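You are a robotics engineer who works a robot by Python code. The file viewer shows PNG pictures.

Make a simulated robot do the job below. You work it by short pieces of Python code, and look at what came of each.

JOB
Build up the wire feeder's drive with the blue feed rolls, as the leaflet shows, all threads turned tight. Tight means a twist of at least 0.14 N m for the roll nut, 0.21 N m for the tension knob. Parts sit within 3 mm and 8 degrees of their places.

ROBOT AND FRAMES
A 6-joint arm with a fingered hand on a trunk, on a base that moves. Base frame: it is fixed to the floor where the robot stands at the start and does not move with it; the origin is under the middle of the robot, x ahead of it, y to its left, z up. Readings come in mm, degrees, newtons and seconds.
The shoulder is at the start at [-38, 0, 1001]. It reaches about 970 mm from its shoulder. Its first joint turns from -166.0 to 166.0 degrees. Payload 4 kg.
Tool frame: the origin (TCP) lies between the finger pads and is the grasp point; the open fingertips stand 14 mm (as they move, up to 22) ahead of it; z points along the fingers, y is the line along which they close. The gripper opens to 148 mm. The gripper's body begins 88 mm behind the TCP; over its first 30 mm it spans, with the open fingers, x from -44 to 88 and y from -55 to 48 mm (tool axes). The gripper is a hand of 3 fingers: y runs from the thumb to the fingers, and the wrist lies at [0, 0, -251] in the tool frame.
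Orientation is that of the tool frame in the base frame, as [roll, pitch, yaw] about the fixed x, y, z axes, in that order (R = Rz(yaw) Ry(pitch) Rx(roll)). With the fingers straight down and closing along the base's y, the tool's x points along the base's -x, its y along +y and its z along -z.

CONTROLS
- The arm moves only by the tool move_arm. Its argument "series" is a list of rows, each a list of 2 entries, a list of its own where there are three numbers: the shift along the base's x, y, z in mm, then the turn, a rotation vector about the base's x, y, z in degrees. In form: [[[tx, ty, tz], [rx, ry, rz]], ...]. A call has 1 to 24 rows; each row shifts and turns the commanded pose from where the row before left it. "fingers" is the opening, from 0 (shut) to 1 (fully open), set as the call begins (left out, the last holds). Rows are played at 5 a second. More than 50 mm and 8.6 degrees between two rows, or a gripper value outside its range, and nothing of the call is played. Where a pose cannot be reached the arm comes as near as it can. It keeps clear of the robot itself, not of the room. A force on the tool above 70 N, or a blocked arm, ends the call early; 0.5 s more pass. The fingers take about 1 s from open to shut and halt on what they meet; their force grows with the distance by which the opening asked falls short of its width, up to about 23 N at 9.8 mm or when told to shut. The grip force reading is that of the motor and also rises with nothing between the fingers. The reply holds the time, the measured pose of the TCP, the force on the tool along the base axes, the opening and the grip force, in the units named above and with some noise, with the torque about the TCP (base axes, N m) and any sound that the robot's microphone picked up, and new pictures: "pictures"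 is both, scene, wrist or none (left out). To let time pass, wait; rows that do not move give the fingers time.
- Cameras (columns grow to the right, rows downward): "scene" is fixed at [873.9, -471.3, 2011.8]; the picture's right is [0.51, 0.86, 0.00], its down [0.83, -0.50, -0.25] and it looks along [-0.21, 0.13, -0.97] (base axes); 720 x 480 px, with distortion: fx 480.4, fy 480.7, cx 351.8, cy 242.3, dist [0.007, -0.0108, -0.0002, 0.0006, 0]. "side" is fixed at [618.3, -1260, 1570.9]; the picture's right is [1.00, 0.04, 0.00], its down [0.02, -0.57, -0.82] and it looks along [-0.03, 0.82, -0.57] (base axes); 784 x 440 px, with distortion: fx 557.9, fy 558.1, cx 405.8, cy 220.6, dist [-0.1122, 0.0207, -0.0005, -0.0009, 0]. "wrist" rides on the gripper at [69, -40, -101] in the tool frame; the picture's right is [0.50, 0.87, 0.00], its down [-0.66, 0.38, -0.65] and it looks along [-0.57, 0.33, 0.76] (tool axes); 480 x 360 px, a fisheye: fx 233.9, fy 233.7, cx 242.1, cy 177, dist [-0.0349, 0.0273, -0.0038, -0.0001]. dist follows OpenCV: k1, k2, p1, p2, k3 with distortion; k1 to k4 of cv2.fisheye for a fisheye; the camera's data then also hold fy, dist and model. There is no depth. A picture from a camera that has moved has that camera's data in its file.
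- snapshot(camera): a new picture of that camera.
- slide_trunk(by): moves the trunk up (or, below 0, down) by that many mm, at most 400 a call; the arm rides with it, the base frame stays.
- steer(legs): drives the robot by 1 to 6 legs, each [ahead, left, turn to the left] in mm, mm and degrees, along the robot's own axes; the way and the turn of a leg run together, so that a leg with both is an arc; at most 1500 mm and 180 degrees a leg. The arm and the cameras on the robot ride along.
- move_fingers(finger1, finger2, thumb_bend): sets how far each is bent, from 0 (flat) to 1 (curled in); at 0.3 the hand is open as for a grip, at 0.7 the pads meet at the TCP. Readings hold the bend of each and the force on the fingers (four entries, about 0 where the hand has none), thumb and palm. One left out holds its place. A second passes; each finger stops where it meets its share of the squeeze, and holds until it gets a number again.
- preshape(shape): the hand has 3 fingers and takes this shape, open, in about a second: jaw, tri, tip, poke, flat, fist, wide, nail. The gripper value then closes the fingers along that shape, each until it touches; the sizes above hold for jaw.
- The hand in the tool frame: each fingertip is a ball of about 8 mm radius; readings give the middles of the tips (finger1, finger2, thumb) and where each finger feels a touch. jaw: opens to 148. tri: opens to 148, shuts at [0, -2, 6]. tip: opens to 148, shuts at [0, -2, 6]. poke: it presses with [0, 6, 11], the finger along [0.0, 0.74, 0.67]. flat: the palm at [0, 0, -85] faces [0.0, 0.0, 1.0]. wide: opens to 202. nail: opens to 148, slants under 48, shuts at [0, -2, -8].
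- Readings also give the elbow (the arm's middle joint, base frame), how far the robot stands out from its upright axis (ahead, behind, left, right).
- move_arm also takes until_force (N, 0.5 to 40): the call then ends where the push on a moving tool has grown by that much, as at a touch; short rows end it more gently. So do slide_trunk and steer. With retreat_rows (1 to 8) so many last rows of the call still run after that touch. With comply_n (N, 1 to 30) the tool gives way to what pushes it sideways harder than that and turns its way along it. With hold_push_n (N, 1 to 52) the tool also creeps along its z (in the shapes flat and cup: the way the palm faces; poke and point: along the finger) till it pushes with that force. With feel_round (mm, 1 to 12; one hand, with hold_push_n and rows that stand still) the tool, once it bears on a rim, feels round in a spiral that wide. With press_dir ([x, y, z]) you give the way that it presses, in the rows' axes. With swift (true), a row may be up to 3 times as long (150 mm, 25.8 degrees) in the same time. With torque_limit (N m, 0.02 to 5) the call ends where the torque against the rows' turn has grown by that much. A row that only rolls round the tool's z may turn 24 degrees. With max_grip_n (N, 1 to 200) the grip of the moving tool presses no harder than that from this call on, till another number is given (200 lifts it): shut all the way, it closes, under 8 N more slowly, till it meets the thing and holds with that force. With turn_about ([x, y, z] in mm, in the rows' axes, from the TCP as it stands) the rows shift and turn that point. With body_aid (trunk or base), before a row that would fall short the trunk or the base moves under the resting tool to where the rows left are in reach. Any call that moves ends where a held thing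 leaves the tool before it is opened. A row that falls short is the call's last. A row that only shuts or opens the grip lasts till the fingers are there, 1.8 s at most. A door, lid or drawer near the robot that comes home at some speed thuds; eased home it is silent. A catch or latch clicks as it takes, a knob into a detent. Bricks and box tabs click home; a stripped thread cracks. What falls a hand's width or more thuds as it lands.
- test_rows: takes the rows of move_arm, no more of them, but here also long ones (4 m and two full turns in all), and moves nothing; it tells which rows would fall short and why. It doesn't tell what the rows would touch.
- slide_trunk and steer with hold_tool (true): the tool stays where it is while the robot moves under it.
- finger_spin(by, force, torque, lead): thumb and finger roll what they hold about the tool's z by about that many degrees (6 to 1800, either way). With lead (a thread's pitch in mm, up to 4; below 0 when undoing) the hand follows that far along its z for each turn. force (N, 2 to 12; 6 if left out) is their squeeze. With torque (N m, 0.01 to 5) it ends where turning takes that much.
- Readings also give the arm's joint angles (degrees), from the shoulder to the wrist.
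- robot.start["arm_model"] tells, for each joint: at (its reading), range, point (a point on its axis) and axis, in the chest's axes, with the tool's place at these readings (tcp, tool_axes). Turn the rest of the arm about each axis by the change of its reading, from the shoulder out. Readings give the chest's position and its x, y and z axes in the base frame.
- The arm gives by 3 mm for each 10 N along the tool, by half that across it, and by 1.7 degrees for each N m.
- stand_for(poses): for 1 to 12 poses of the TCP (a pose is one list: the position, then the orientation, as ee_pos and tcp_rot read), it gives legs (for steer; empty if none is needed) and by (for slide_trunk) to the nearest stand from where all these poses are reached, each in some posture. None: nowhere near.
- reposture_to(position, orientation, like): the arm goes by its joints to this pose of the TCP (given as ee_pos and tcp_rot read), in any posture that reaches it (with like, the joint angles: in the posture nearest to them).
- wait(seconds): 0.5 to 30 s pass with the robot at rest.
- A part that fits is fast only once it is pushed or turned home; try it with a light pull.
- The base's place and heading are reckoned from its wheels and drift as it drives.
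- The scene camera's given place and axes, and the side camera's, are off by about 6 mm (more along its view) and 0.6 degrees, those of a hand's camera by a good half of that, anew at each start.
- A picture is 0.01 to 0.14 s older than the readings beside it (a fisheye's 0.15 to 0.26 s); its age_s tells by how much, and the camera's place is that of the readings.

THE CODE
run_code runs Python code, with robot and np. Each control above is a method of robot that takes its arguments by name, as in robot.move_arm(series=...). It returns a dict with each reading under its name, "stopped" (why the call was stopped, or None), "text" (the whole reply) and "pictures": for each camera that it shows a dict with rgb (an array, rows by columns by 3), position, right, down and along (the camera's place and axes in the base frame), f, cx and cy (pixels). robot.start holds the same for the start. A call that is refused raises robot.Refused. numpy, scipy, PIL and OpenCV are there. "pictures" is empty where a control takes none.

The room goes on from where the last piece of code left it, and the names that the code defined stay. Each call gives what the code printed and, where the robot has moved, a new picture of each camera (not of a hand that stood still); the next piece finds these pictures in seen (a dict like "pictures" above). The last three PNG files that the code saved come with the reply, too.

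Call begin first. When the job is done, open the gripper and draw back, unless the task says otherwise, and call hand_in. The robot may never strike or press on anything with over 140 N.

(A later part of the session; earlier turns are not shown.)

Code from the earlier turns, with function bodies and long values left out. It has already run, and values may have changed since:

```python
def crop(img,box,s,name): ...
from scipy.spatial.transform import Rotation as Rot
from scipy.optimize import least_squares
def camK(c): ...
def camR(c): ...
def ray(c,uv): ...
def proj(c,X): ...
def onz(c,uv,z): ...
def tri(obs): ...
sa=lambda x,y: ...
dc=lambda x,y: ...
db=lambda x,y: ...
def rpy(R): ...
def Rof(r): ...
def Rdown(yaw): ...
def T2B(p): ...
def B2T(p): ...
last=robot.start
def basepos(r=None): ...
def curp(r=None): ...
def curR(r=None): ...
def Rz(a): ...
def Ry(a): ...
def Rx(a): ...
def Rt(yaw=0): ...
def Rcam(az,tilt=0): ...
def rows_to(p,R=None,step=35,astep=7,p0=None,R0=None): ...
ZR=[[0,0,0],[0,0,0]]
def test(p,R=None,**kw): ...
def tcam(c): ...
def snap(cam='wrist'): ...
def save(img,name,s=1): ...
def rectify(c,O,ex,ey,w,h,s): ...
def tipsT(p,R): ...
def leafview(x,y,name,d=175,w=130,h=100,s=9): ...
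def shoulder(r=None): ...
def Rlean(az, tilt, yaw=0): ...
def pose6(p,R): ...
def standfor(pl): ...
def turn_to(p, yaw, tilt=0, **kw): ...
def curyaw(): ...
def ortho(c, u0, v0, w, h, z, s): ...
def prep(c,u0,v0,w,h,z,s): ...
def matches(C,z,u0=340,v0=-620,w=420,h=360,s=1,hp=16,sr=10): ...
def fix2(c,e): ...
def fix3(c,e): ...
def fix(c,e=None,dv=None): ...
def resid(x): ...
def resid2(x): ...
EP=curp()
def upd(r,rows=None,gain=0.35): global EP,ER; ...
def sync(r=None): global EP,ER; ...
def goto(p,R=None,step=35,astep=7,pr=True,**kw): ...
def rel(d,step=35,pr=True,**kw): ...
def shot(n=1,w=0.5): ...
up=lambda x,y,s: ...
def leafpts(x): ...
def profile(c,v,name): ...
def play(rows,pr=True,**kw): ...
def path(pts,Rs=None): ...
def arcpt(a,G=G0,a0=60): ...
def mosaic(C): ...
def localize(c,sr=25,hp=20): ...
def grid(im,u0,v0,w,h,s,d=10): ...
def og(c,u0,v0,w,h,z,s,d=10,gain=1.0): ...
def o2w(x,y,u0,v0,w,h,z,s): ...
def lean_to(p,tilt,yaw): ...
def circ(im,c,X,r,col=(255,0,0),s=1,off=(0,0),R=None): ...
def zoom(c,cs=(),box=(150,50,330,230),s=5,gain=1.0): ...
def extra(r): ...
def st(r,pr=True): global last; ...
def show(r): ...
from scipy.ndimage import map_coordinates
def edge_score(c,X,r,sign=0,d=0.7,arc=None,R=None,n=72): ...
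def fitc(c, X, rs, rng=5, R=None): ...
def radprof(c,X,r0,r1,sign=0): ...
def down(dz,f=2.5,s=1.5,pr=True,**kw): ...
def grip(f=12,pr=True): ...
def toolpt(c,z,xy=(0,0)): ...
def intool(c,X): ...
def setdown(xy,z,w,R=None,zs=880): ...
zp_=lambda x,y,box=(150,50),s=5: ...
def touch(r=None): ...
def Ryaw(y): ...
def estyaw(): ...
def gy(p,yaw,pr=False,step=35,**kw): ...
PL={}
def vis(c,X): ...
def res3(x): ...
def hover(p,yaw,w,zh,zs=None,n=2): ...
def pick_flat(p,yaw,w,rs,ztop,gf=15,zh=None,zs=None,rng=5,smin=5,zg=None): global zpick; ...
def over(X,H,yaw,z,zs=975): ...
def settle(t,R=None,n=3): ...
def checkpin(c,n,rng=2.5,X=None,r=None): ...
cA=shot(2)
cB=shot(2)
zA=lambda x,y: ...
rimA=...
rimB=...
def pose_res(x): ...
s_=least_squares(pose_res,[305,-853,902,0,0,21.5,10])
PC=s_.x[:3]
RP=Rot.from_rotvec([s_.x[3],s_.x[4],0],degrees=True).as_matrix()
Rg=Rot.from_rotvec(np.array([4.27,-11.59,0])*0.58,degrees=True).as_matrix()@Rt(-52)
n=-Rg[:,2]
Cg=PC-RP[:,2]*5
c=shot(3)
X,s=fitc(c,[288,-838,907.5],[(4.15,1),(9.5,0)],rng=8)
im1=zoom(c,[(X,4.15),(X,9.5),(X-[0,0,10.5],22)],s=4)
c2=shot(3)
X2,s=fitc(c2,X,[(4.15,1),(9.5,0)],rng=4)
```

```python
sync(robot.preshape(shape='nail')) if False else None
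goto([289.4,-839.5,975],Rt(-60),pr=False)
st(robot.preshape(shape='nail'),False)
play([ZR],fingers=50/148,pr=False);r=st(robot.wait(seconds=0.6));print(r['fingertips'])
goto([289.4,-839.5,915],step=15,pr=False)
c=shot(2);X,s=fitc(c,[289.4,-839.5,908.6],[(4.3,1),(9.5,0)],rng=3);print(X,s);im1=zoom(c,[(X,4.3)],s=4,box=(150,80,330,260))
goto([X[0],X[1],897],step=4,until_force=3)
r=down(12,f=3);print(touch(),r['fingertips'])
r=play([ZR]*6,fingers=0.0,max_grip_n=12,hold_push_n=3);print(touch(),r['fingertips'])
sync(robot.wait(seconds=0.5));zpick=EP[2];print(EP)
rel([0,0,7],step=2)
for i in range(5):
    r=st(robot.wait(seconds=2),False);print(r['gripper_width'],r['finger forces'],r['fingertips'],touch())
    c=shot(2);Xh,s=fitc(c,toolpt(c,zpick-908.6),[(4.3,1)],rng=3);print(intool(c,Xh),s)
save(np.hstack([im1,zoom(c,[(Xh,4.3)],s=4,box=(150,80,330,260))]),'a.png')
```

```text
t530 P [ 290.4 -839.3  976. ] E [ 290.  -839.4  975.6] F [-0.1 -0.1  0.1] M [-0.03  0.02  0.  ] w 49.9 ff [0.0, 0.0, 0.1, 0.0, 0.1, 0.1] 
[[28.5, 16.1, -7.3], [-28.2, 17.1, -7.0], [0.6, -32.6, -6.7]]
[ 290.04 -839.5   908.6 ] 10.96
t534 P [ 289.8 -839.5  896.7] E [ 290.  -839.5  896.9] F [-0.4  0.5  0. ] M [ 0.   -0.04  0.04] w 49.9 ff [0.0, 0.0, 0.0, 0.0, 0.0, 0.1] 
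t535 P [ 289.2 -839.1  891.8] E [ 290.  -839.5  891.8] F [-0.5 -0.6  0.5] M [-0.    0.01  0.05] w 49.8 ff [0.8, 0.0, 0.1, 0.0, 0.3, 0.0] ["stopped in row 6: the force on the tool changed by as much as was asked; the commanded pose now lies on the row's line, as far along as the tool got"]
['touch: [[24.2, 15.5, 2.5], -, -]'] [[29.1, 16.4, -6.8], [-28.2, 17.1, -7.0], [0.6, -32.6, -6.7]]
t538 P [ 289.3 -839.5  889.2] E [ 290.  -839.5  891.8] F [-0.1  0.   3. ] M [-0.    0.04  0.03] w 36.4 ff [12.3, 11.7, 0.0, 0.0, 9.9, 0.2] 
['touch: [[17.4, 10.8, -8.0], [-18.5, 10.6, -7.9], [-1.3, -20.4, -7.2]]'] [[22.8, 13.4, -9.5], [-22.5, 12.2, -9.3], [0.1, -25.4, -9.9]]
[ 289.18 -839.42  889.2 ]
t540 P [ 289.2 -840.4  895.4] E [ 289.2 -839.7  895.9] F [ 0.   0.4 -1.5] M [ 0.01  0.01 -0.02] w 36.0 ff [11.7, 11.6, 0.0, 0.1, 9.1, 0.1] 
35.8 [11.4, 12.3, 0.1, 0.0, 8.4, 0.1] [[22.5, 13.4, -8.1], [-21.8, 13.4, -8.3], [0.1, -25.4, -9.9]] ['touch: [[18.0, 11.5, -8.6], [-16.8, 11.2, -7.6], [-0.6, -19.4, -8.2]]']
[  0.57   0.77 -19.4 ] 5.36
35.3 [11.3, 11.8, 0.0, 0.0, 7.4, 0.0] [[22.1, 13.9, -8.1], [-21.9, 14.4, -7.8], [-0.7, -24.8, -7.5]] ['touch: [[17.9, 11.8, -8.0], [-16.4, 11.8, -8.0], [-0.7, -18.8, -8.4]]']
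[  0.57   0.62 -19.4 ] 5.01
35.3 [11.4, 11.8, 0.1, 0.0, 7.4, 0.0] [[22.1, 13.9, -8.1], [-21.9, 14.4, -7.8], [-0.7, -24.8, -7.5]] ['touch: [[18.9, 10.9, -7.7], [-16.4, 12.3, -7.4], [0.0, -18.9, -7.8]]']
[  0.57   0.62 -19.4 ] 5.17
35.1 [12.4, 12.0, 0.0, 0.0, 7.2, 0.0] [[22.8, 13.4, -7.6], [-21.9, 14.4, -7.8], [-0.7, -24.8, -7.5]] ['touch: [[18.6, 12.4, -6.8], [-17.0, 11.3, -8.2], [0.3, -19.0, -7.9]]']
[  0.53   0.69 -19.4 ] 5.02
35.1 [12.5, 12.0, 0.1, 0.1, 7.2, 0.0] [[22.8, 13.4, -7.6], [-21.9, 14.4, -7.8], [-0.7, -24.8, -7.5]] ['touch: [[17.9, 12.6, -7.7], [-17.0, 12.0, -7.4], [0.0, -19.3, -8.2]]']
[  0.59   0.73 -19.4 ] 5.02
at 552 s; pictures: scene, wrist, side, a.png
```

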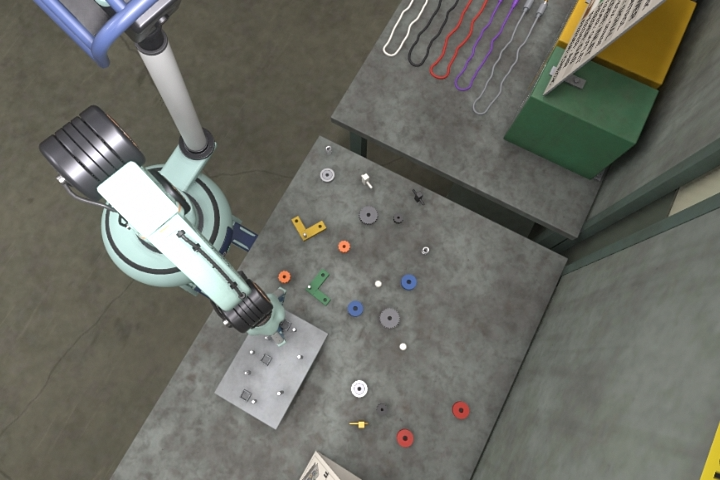

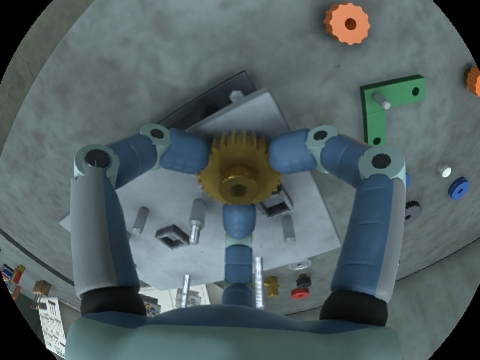

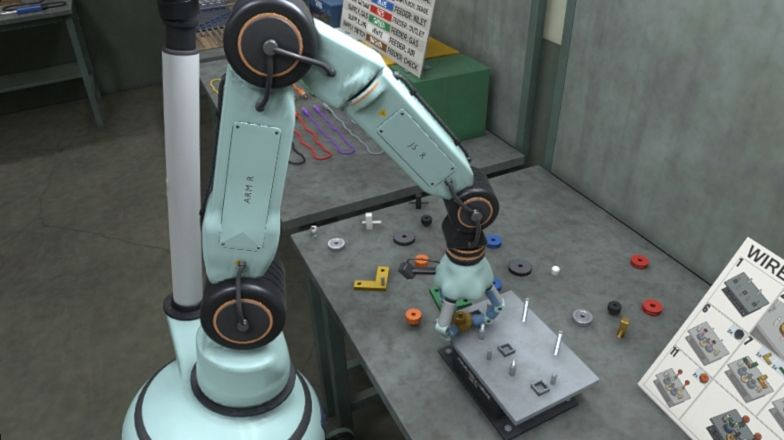

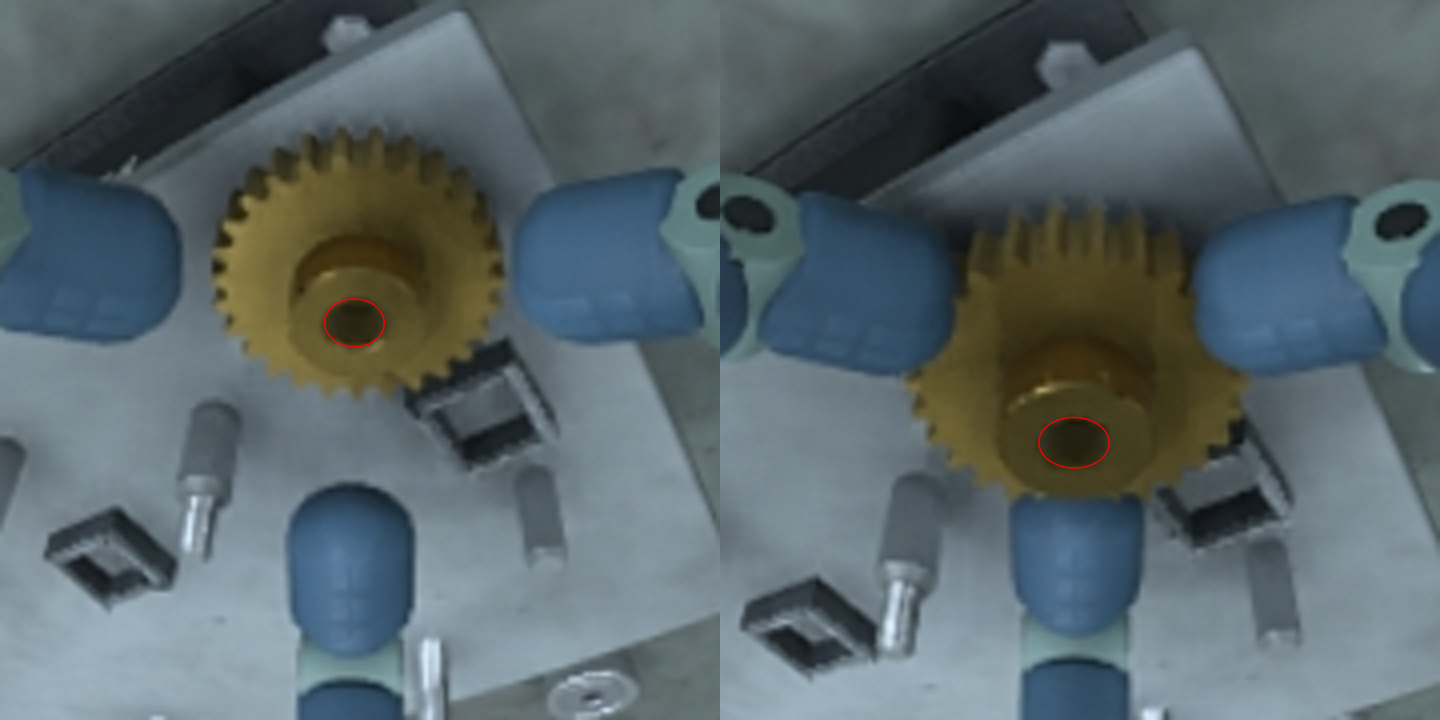

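```python
H=np.array([0.2,1.1,-18.5])
rel([0,0,38],step=8,pr=False)
R=Rt(-30);t=np.r_[PL['shM'][:2]-(R@np.r_[H[:2],0])[:2],934]
r=goto(t,R,step=10,astep=4)
if not r['stopped']:
    settle(t,R);c=shot(2)
    for n in ('shL','shR'): Y,s=checkpin(c,n);print(n,Y-PL[n],s)
    Xh,s=fitc(c,toolpt(c,-18.5),[(4.3,1)],rng=3);print(intool(c,Xh),s)
    goto(np.r_[t[:2],918],R,step=5)
    r=down(24,f=3,s=1.0);print(touch())
```

```text
t556 P [ 294.5 -924.6  932.3] E [ 294.1 -924.5  933.4] F [-0.4 -0.6 -1.3] M [ 0.    0.   -0.02] w 35.6 ff [12.3, 12.0, 0.0, 0.1, 6.9, 0.0] 
shL [-0.17  0.8   0.  ] 4.99
shR [-0.72 -0.17  0.  ] 5.87
[ -0.02   1.22 -18.5 ] 8.6
t560 P [ 293.8 -925.1  918.9] E [ 293.9 -924.7  918.3] F [-0.9  0.3 -1.4] M [-0.   -0.04  0.01] w 35.7 ff [12.4, 12.8, 0.0, 0.0, 6.6, 0.0] 
t564 P [ 294.2 -924.2  903.4] E [ 293.9 -924.7  903.4] F [ 0.1  1.4 -1.6] M [0.   0.02 0.01] w 35.7 ff [12.1, 12.5, 0.1, 0.1, 6.5, 0.0] ["stopped in row 17: the force on the tool changed by as much as was asked; the commanded pose now lies on the row's line, as far along as the tool got"]
['touch: [[17.5, 11.3, -7.9], [-16.5, 12.1, -8.0], [-0.1, -19.0, -8.1]]']
at 564 s; pictures: scene, wrist, side
```

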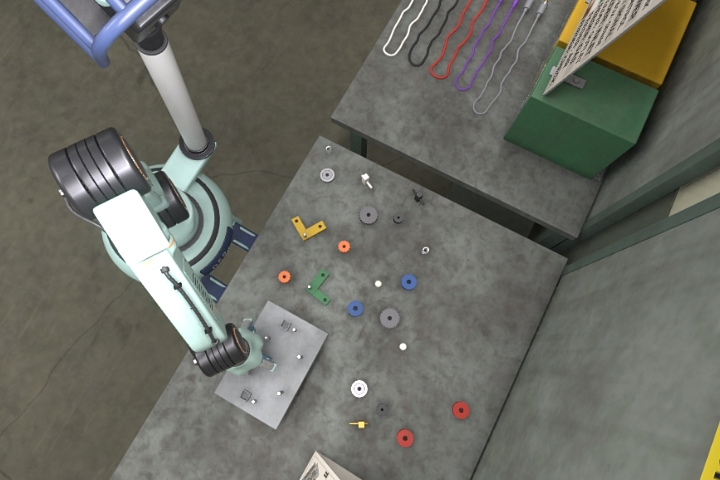

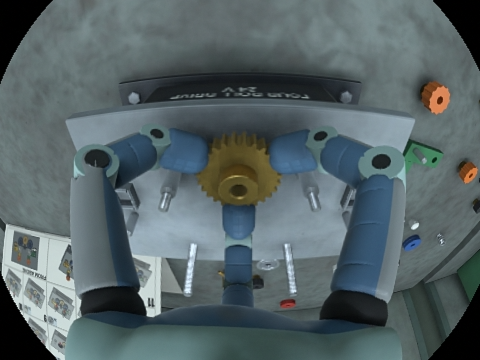

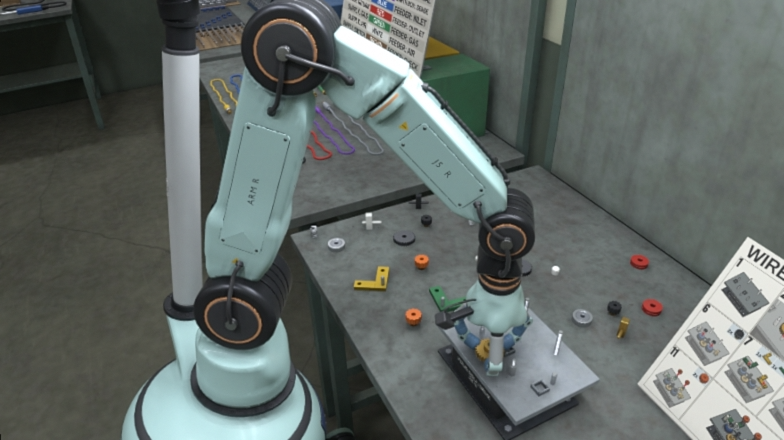

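```python
r=st(robot.wait(seconds=1))
r=down(14,f=5,s=1.0);print(touch())
r=st(robot.wait(seconds=1));print(touch())
```

```text
t565 P [ 294.2 -924.2  903.4] E [ 293.9 -924.7  903.4] F [ 0.4  0.6 -1.5] M [-0.   -0.02 -0.01] w 35.7 ff [12.1, 12.3, 0.1, 0.0, 6.7, 0.0] 
t567 P [ 293.4 -924.6  897.7] E [ 293.9 -924.7  897.7] F [-0.1  0.3  1.2] M [ 0.02 -0.04  0.  ] w 36.0 ff [12.8, 14.6, 0.0, 0.0, 7.3, 0.1] ["stopped in row 10: the force on the tool changed by as much as was asked; the commanded pose now lies on the row's line, as far along as the tool got"]
['touch: [[18.8, 11.7, -8.5], [-18.3, 14.0, -6.3], [0.5, -19.4, -9.2]]']
t568 P [ 293.  -924.5  897.9] E [ 293.9 -924.7  897.7] F [1.2 1.1 0.6] M [ 0.01 -0.01  0.01] w 36.0 ff [12.9, 14.6, 0.1, 0.0, 6.6, 0.0] 
['touch: [[18.5, 12.0, -7.6], [-18.4, 12.8, -8.8], [-0.2, -18.9, -9.1]]']
at 568 s; pictures: scene, wrist, side
```

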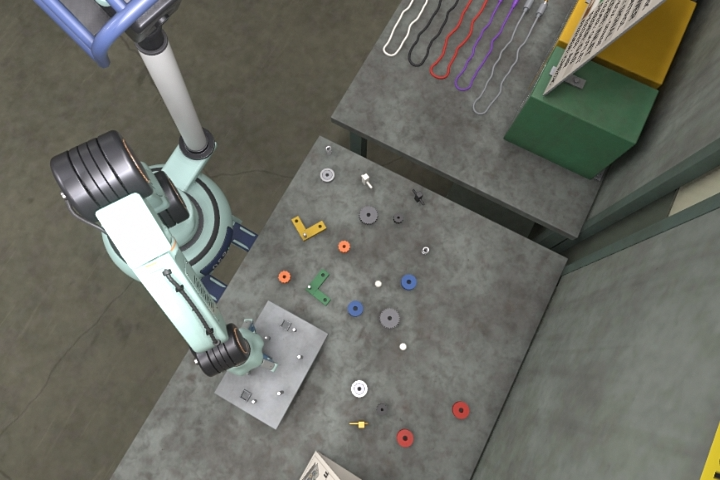

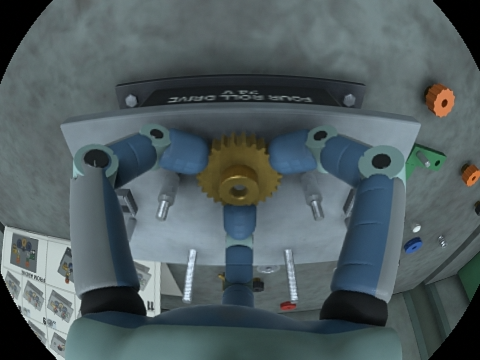

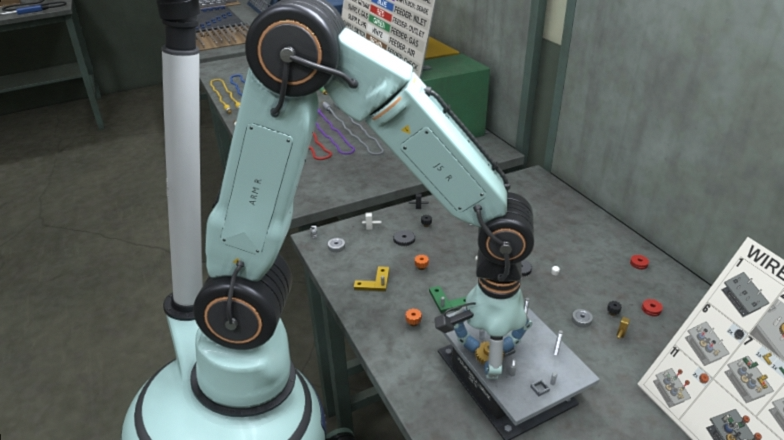

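```python
rel([0,0,1.0],pr=False)
play([ZR]*3,fingers=47/148,max_grip_n=200)
rel([0,0,45],step=8)
c=shot(3)
gy([EP[0]+5,EP[1],945],-100);c2=shot(3)
X0=np.r_[PL['shM'][:2],908.6]
Xa,sa_=fitc(c,X0,[(9.5,0)],rng=4);Xb,sb_=fitc(c2,X0,[(9.5,0)],rng=4);print(Xa,sa_,Xb,sb_,tri([(c,proj(c,Xa)),(c2,proj(c2,Xb))]))
save(np.hstack([zoom(k,[(X0,9.5),(X0-[0,0,10],22),(PL['shM'],3.1,(0,255,0))],s=4) for k in (c,c2)]),'a.png')
```

```text
t570 P [ 293.6 -924.4  897.7] E [ 293.7 -924.6  898.1] F [ 0.   0.1 -0.1] M [-0.02  0.04 -0.01] w 48.0 ff [0.0, 0.0, 0.0, 0.0, 0.1, 0.1] 
t572 P [ 294.1 -923.6  944. ] E [ 293.9 -924.2  943.4] F [-0.1 -0.1 -0.3] M [-0.02  0.03  0.03] w 48.0 ff [0.0, 0.0, 0.0, 0.0, 0.1, 0.0] 
[ 290.22 -923.2   908.6 ] 5.22 [ 294.88 -923.12  908.6 ] 6.67 (array([ 294.22, -924.17,  904.26]), [1.7, 1.7])
at 575 s; pictures: scene, wrist, side, a.png
```

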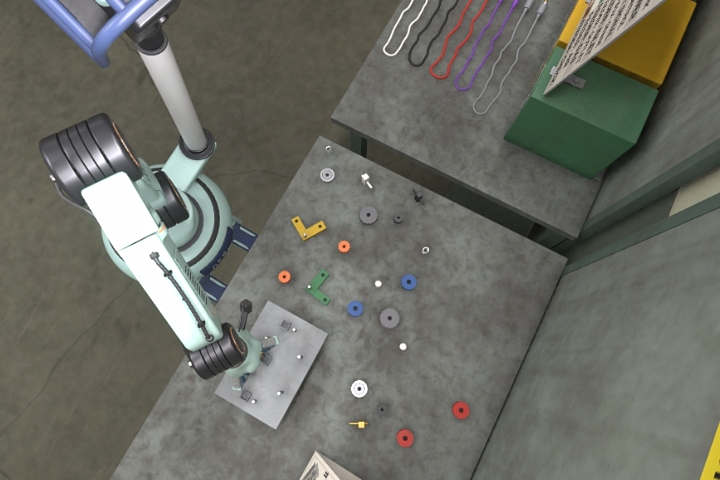

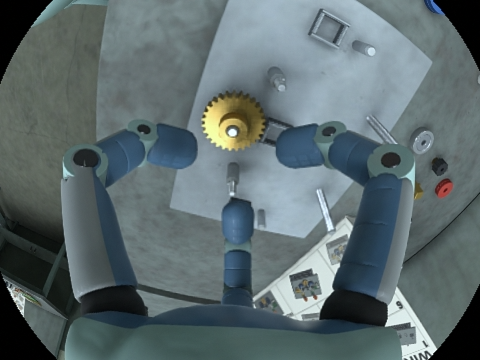

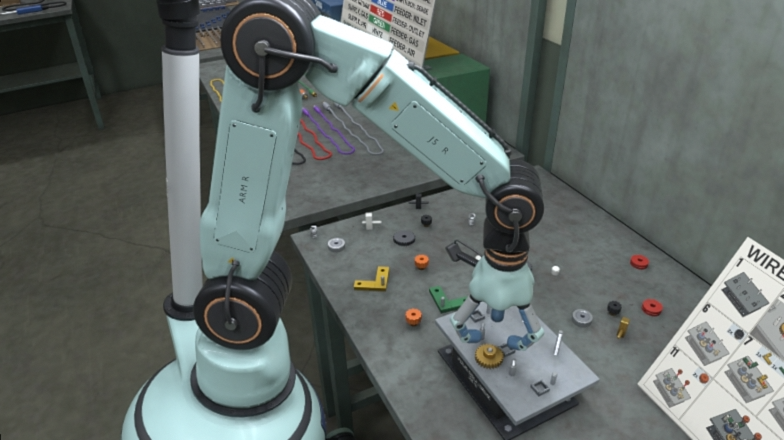

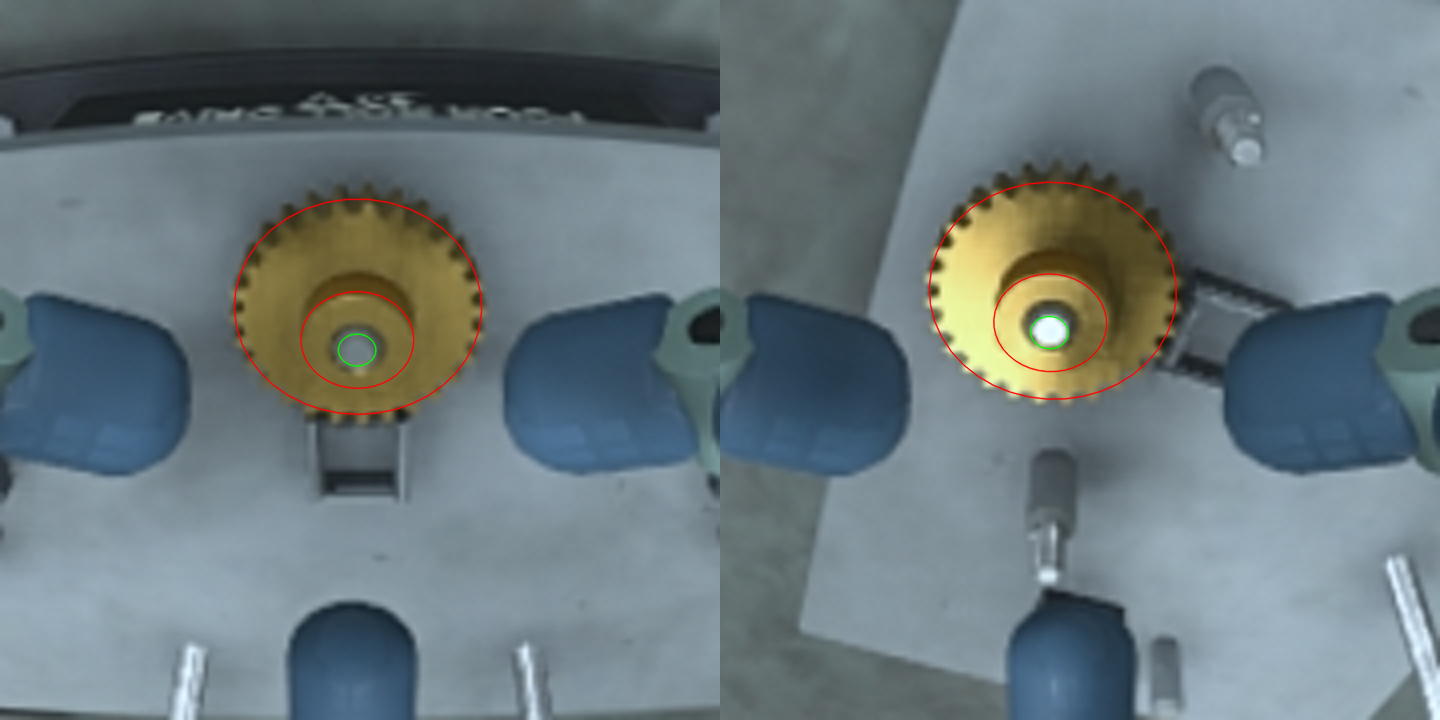

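```python
def ring(c,X,r,n=720):
    a=np.linspace(0,2*np.pi,n,endpoint=False);uv=proj(c,X+np.c_[np.cos(a),np.sin(a),0*a]*r)
    return a,np.array([map_coordinates(c['rgb'][...,k].astype(float),[uv[:,1],uv[:,0]],order=1) for k in range(3)]).T
def tooth(c,X,r,N=None,half=50):
    # use the side facing the camera, where the gaps look dark; returns azimuth of a tooth tip
    a,v=ring(c,X,r);g=v.sum(1);d=c['position']-X;a0=np.arctan2(d[1],d[0])
    da=(a-a0+np.pi)%(2*np.pi)-np.pi;w=np.clip(1-(da/np.radians(half))**2,0,None)
    from scipy.ndimage import gaussian_filter1d
    g=(g-gaussian_filter1d(g,20,mode='wrap'))*w
    if N is None: return [(k,int(abs((g*np.exp(1j*k*da)).sum()))) for k in range(26,35)]
    z=(g*np.exp(1j*N*da)).sum();return np.degrees(a0+np.angle(z)/N),abs(z)/np.abs(g).sum()
Xp=np.r_[PL['shM'][:2],898.8]
print(tooth(c2,Xp,21,half=170),tooth(c,Xp,21,half=170))
cpin=(c,c2)
cg=hover([531,-698],-60,54,850,zs=975,n=3)
X,s=fitc(cg,[531,-698,830.5],[(5,1)]);print(X,s,tooth(cg,X,23.3,half=170))
def unroll(c,X,r0,r1):
    return np.array([ring(c,X,r,1440)[1] for r in np.arange(r1,r0,-0.1)]).astype(np.uint8)
save(np.vstack([unroll(c,Xp,16,26),unroll(c2,Xp,16,26),unroll(cg,X,18,28)]),'a.png')
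```

```text
[(26, 13825), (27, 21163), (28, 8373), (29, 6340), (30, 3216), (31, 1256), (32, 1321), (33, 867), (34, 279)] [(26, 11178), (27, 2019), (28, 4999), (29, 628), (30, 3410), (31, 1346), (32, 959), (33, 481), (34, 821)]
[ 530.67 -700.23  830.5 ] 8.9 [(26, 2230), (27, 1017), (28, 1336), (29, 11294), (30, 15627), (31, 8486), (32, 1403), (33, 547), (34, 707)]
at 581 s; pictures: scene, wrist, side, a.png
```

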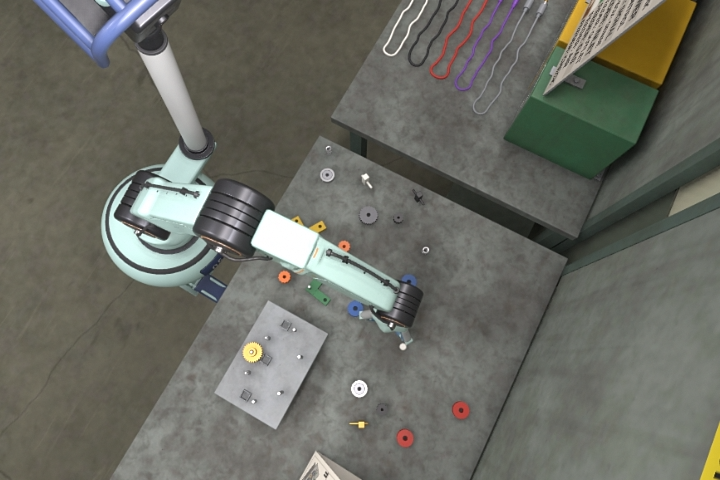

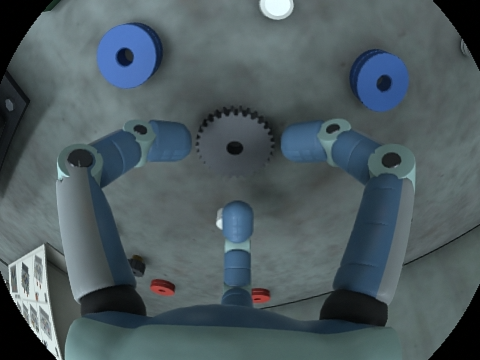

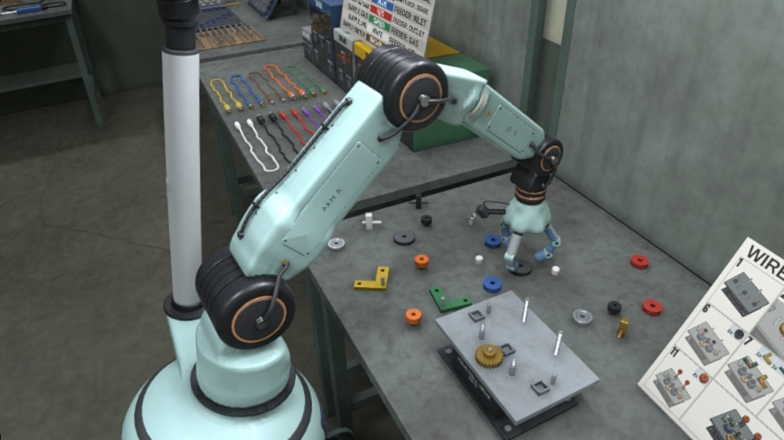

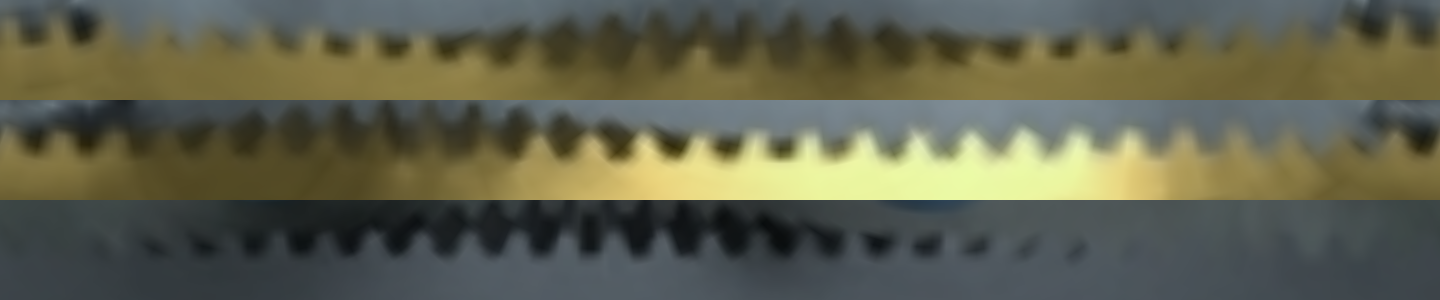

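```python
def nailgrip(X,gf=12,zs=820.3,lift=24):
    global zpick
    goto([X[0],X[1],zs+13],step=6,pr=False,until_force=4)
    r=down(13,f=3,pr=False)
    r=play([ZR]*7,fingers=0.0,max_grip_n=gf,hold_push_n=3)
    r=st(robot.wait(seconds=0.5),False);EP[2]=curp()[2];zpick=EP[2];t0=np.array(r['fingertips'])
    r=rel([0,0,lift],step=6,pr=False)
    r=st(robot.wait(seconds=1.5),False)
    print('zpick',zpick,'tips before',t0[:,2],'w',r['gripper_width'],r['finger forces'],r['fingertips'],touch())
    return r
def circum(P):
    P=np.array(P)[:,:2];A=2*(P[1:]-P[0]);b=(P[1:]**2).sum(1)-(P[0]**2).sum();q=np.linalg.solve(A,b);return q,np.linalg.norm(P[0]-q)
def inhand(c,z,rs,rng=3):
    Xh,s=fitc(c,toolpt(c,z),rs,rng=rng);h=intool(c,Xh);print('in hand',h,'score',round(s,1),'tips centre',*circum(c['tips']));return h,Xh
print(tooth(cg,X,23.3,30),tooth(cpin[1],Xp,20.7,27,half=170)[0]%(360/27))
nailgrip(X)
c=shot(3);H,Xh=inhand(c,-8.5,[(5,1)]);print(radprof(c,Xh,3,8),tooth(c,Xh,23.3,30)[0]%12)
save(zoom(c,[(Xh,5),(Xh,24.5)],box=(150,90,330,250),s=6,gain=1.3),'a.png')
```

```text
(np.float64(141.45905509374546), np.float64(0.7635092459537495)) 1.810004570826905
t584 P [ 529.6 -699.7  824.3] E [ 530.3 -699.7  824.3] F [-0.2 -0.7  0.1] M [-0.01  0.03 -0.02] w 53.1 ff [0.0, 0.2, 0.1, 0.0, 0.5, 0.0] ["stopped in row 9: the force on the tool changed by as much as was asked; the commanded pose now lies on the row's line, as far along as the tool got"]
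t587 P [ 530.  -698.1  821.2] E [ 530.  -698.1  821.2] F [-0.3  0.2  3. ] M [-0.04 -0.05 -0.03] w 41.2 ff [8.8, 9.6, 0.1, 0.0, 9.0, 0.0] 
zpick 821.2 tips before [-9.1 -9.8 -8.7] w 38.9 [6.9, 7.9, 0.0, 0.0, 7.9, 0.0] [[22.1, 12.3, -8.0], [-25.4, 13.0, -7.7], [0.5, -29.9, -8.7]] ['touch: [[16.8, 11.4, -1.0], [-22.5, 8.6, -1.1], [-2.3, -24.1, -3.4]]']
in hand [ 1.69 -2.94 -8.51] score 7.6 tips centre [-1.87 -2.06] 27.93982450600245
[(np.float64(4.8), np.float32(6.8))] 8.997660275185723
at 591 s; pictures: scene, wrist, side, a.png
```

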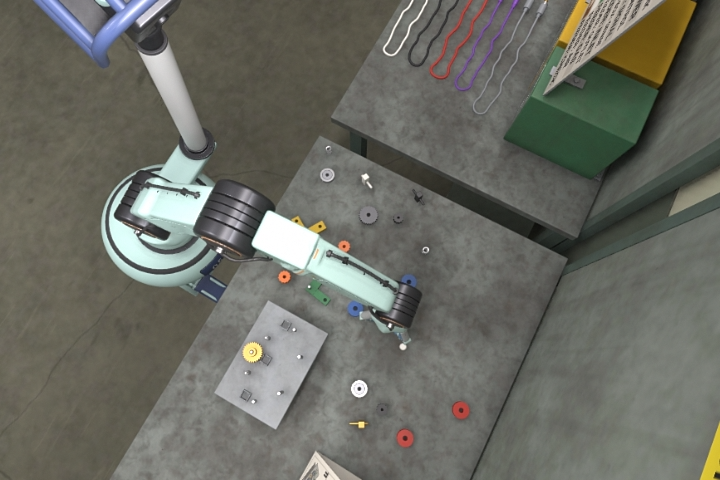

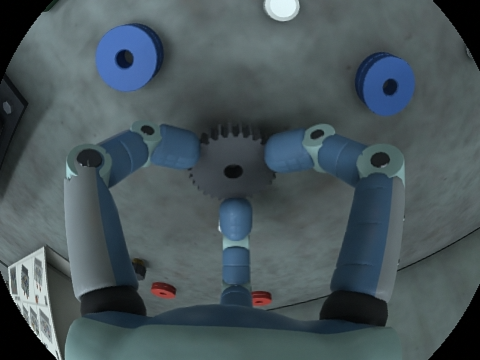

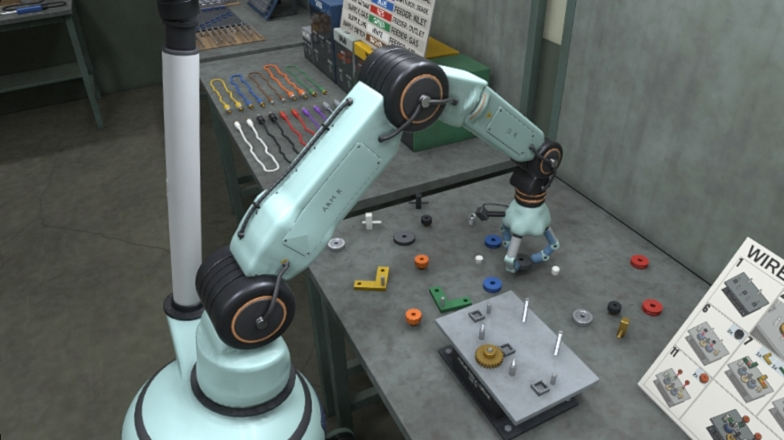

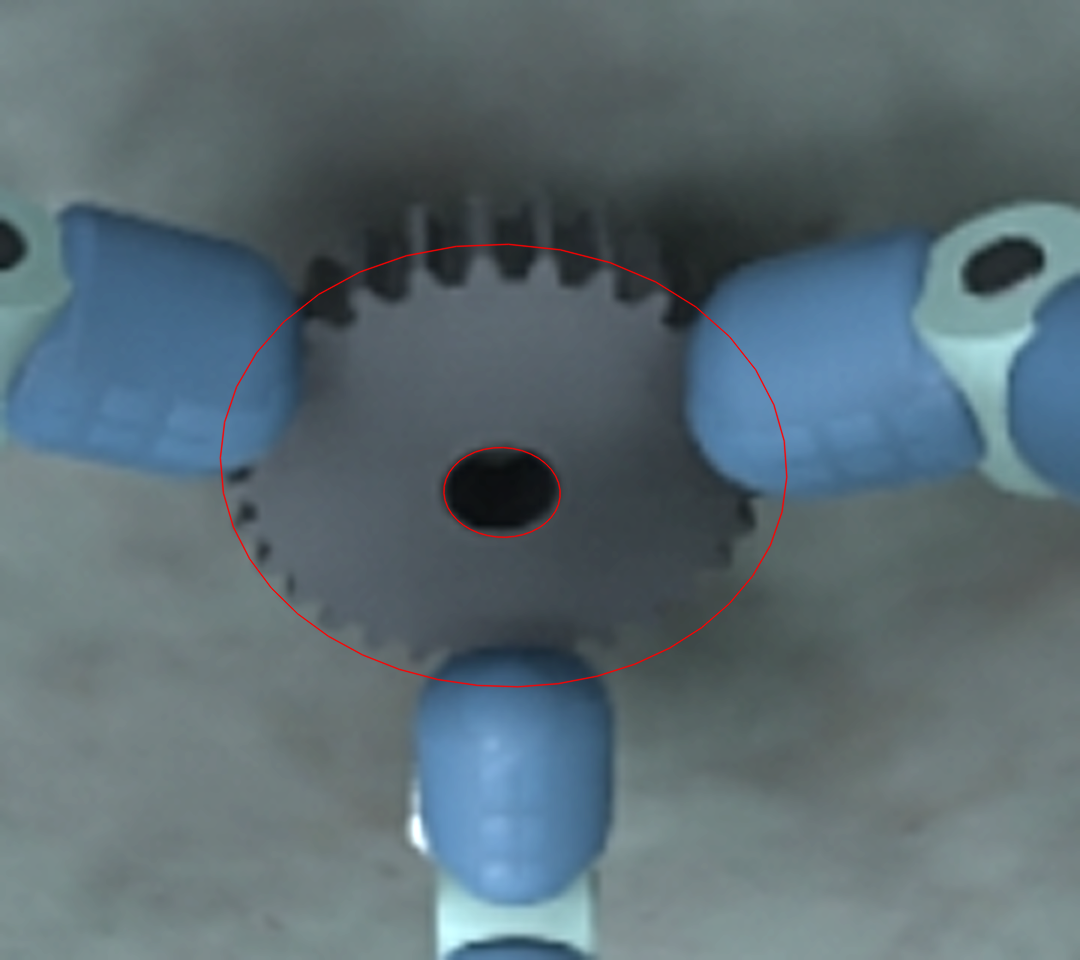

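```python
rel([0,0,-12],step=6,pr=False)
for i in range(5):
    r=st(robot.wait(seconds=2),False);c=shot(2);print(r['gripper_width'],r['finger forces'],touch())
    H,Xh=inhand(c,-2.5,[(5,1)],rng=4)
print(radprof(c,Xh,3,8))
save(zoom(c,[(Xh,5),(Xh,24.5)],box=(150,90,330,250),s=6,gain=1.3),'a.png')
s=snap('side');crop(s['rgb'],(480,220,560,290),10,'b.png')
```

```text
43.1 [6.4, 7.0, 0.0, 0.0, 9.2, 0.0] ['touch: [[16.8, 12.6, -1.1], [-22.1, 7.6, -0.7], [-2.3, -25.6, -2.9]]']
in hand [-2.54 -1.66 -2.49] score 8.0 tips centre [-0.83 -2.59] 27.342555284688565
43.1 [6.5, 7.0, 0.1, 0.0, 9.1, 0.0] ['touch: [[17.4, 11.8, -0.7], [-22.8, 8.3, -0.9], [-1.8, -25.3, -2.1]]']
in hand [-2.59 -1.58 -2.49] score 7.8 tips centre [-1.47 -2.59] 27.3793952491137
38.7 [6.0, 8.3, 0.0, 0.0, 9.8, 0.1] ['touch: [[17.4, 10.9, -1.1], [-21.2, 9.2, -0.8], [-2.1, -25.1, -2.2]]']
in hand [-2.49 -1.43 -2.49] score 8.2 tips centre [-1.47 -2.59] 27.3793952491137
38.7 [6.0, 8.4, 0.0, 0.0, 9.9, 0.0] ['touch: [[18.1, 11.2, -0.8], [-22.1, 9.3, -1.1], [-1.8, -24.9, -1.6]]']
in hand [-2.49 -1.43 -2.49] score 7.9 tips centre [-1.47 -2.59] 27.3793952491137
42.7 [5.4, 8.7, 0.1, 0.1, 9.2, 0.0] ['touch: [[18.5, 9.3, -1.5], [-21.3, 7.8, -1.5], [-1.6, -25.1, -1.8]]']
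in hand [-2.63 -1.51 -2.49] score 7.9 tips centre [-1.87 -2.84] 27.162135006864574
[(np.float64(5.0), np.float32(7.0))]
at 604 s; pictures: scene, wrist, side, a.png, b.png
```

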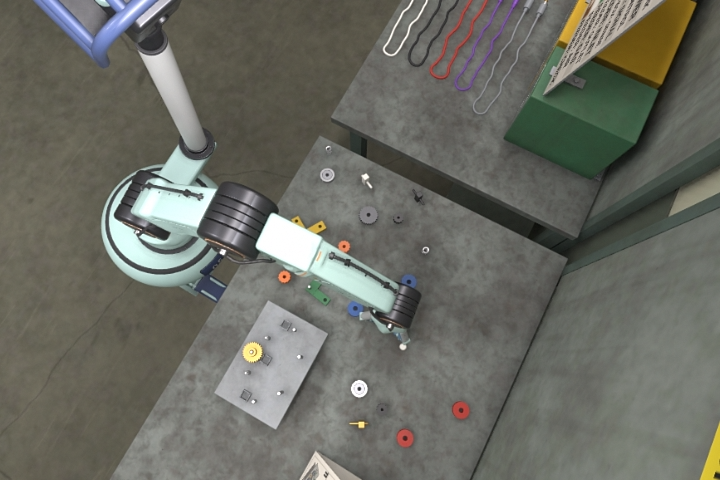

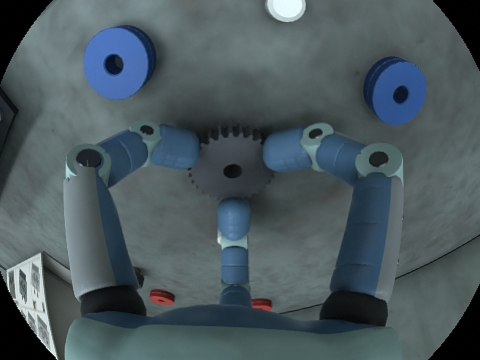

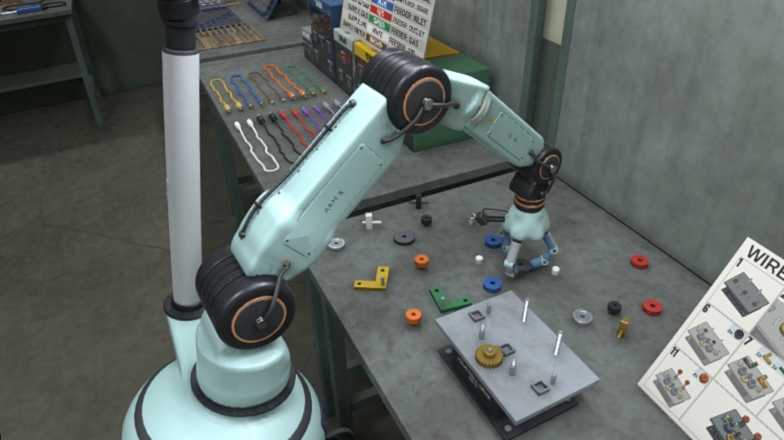

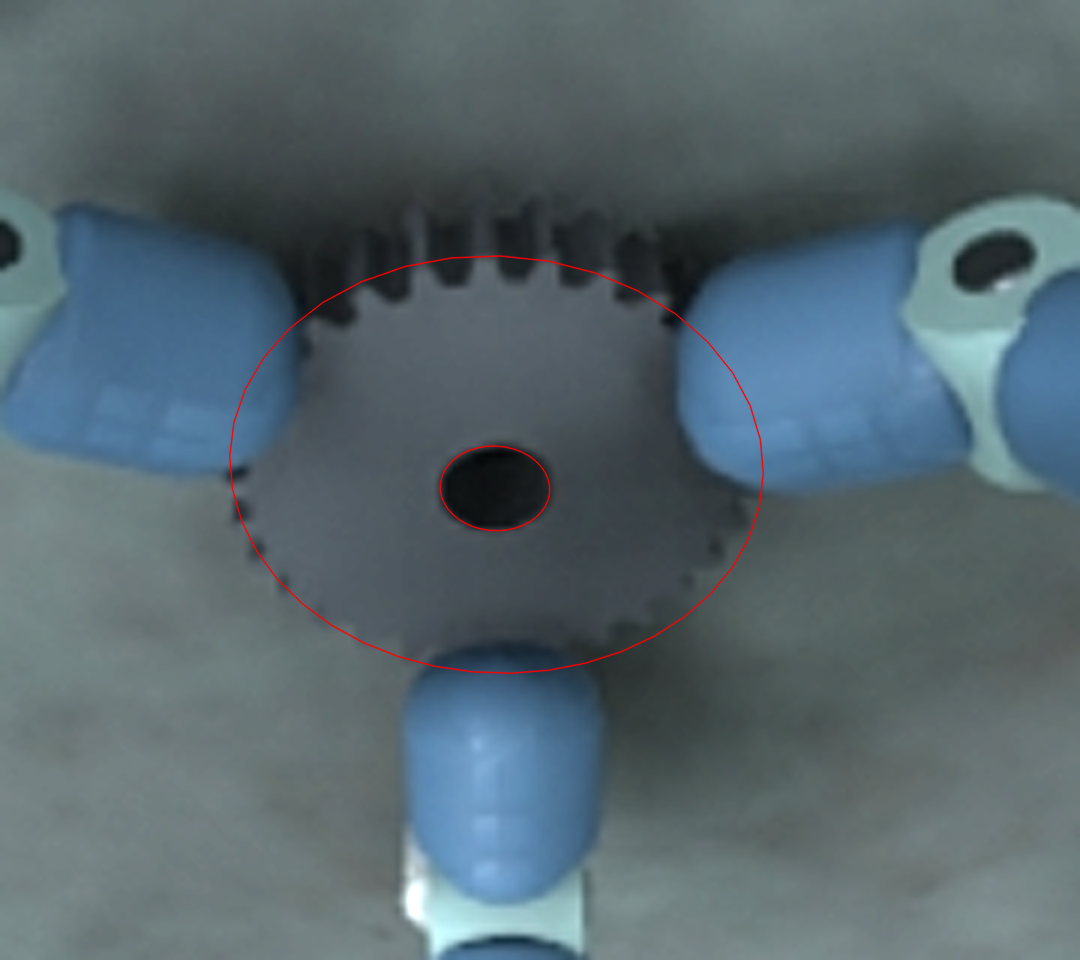

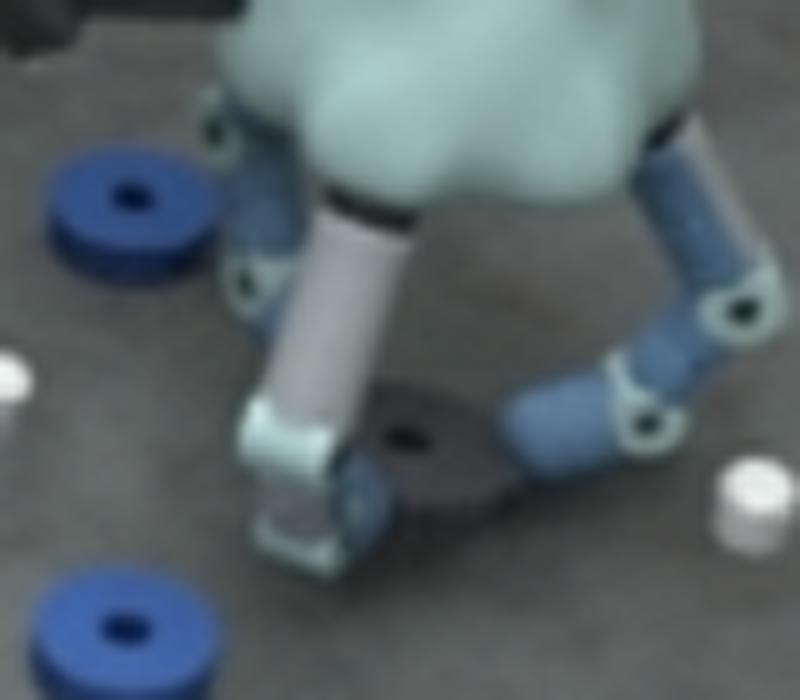

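```python
def carry(pts,R=None,step=14):
    for i,p in enumerate(pts):
        r=goto(p,R if i==len(pts)-1 else None,step=step,astep=5,pr=False)
        if r['stopped']: return False
    return True
def target(X,H,R,z): return np.r_[X[:2]-(R@np.r_[H[:2],0])[:2],z]
R=Rt(-60.7)
ok=carry([[530,-700,865],[440,-750,945],target(PL['shL'],H,R,945)],R)
if ok:
    goto(target(PL['shL'],H,R,935),R,step=5,pr=False)
    c=shot(3);H,Xh=inhand(c,-2.5,[(5,1)],rng=4);print(touch(),'phase',tooth(c,Xh,23.3,30)[0]%12,radprof(c,Xh,3,8))
    t=target(PL['shL'],H,R,933);settle(t,R)
    c=shot(2);save(zoom(c,[(toolpt(c,-2.5,H),5),(PL['shL'],2.3,(0,255,0)),(PL['shM'],3.1,(0,255,0))],box=(130,70,350,250),s=5,gain=1.3),'a.png')
    r=down(20,f=3.5,s=1.0);print(touch())
```

```text
in hand [-3.03 -0.98 -2.5 ] score 6.4 tips centre [-1.2  -2.43] 27.525186756804878
['touch: [[17.7, 9.4, -0.5], [-21.3, 7.6, -1.1], [-2.0, -25.5, -2.1]]'] phase 7.504848855485221 [(np.float64(4.5), np.float32(6.2))]
t619 P [ 308.5 -878.2  916.8] E [ 308.  -877.1  916.8] F [ 1.2  1.  -0.8] M [-0.01 -0.    0.01] w 39.2 ff [7.7, 9.6, 0.0, 0.0, 6.4, 0.0] ["stopped in row 20: the force on the tool changed by as much as was asked; the commanded pose now lies on the row's line, as far along as the tool got"]
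['touch: [[18.6, 10.3, -2.2], [-22.6, 9.2, -1.4], [-2.3, -23.7, -2.7]]']
at 619 s; pictures: scene, wrist, side, a.png
```

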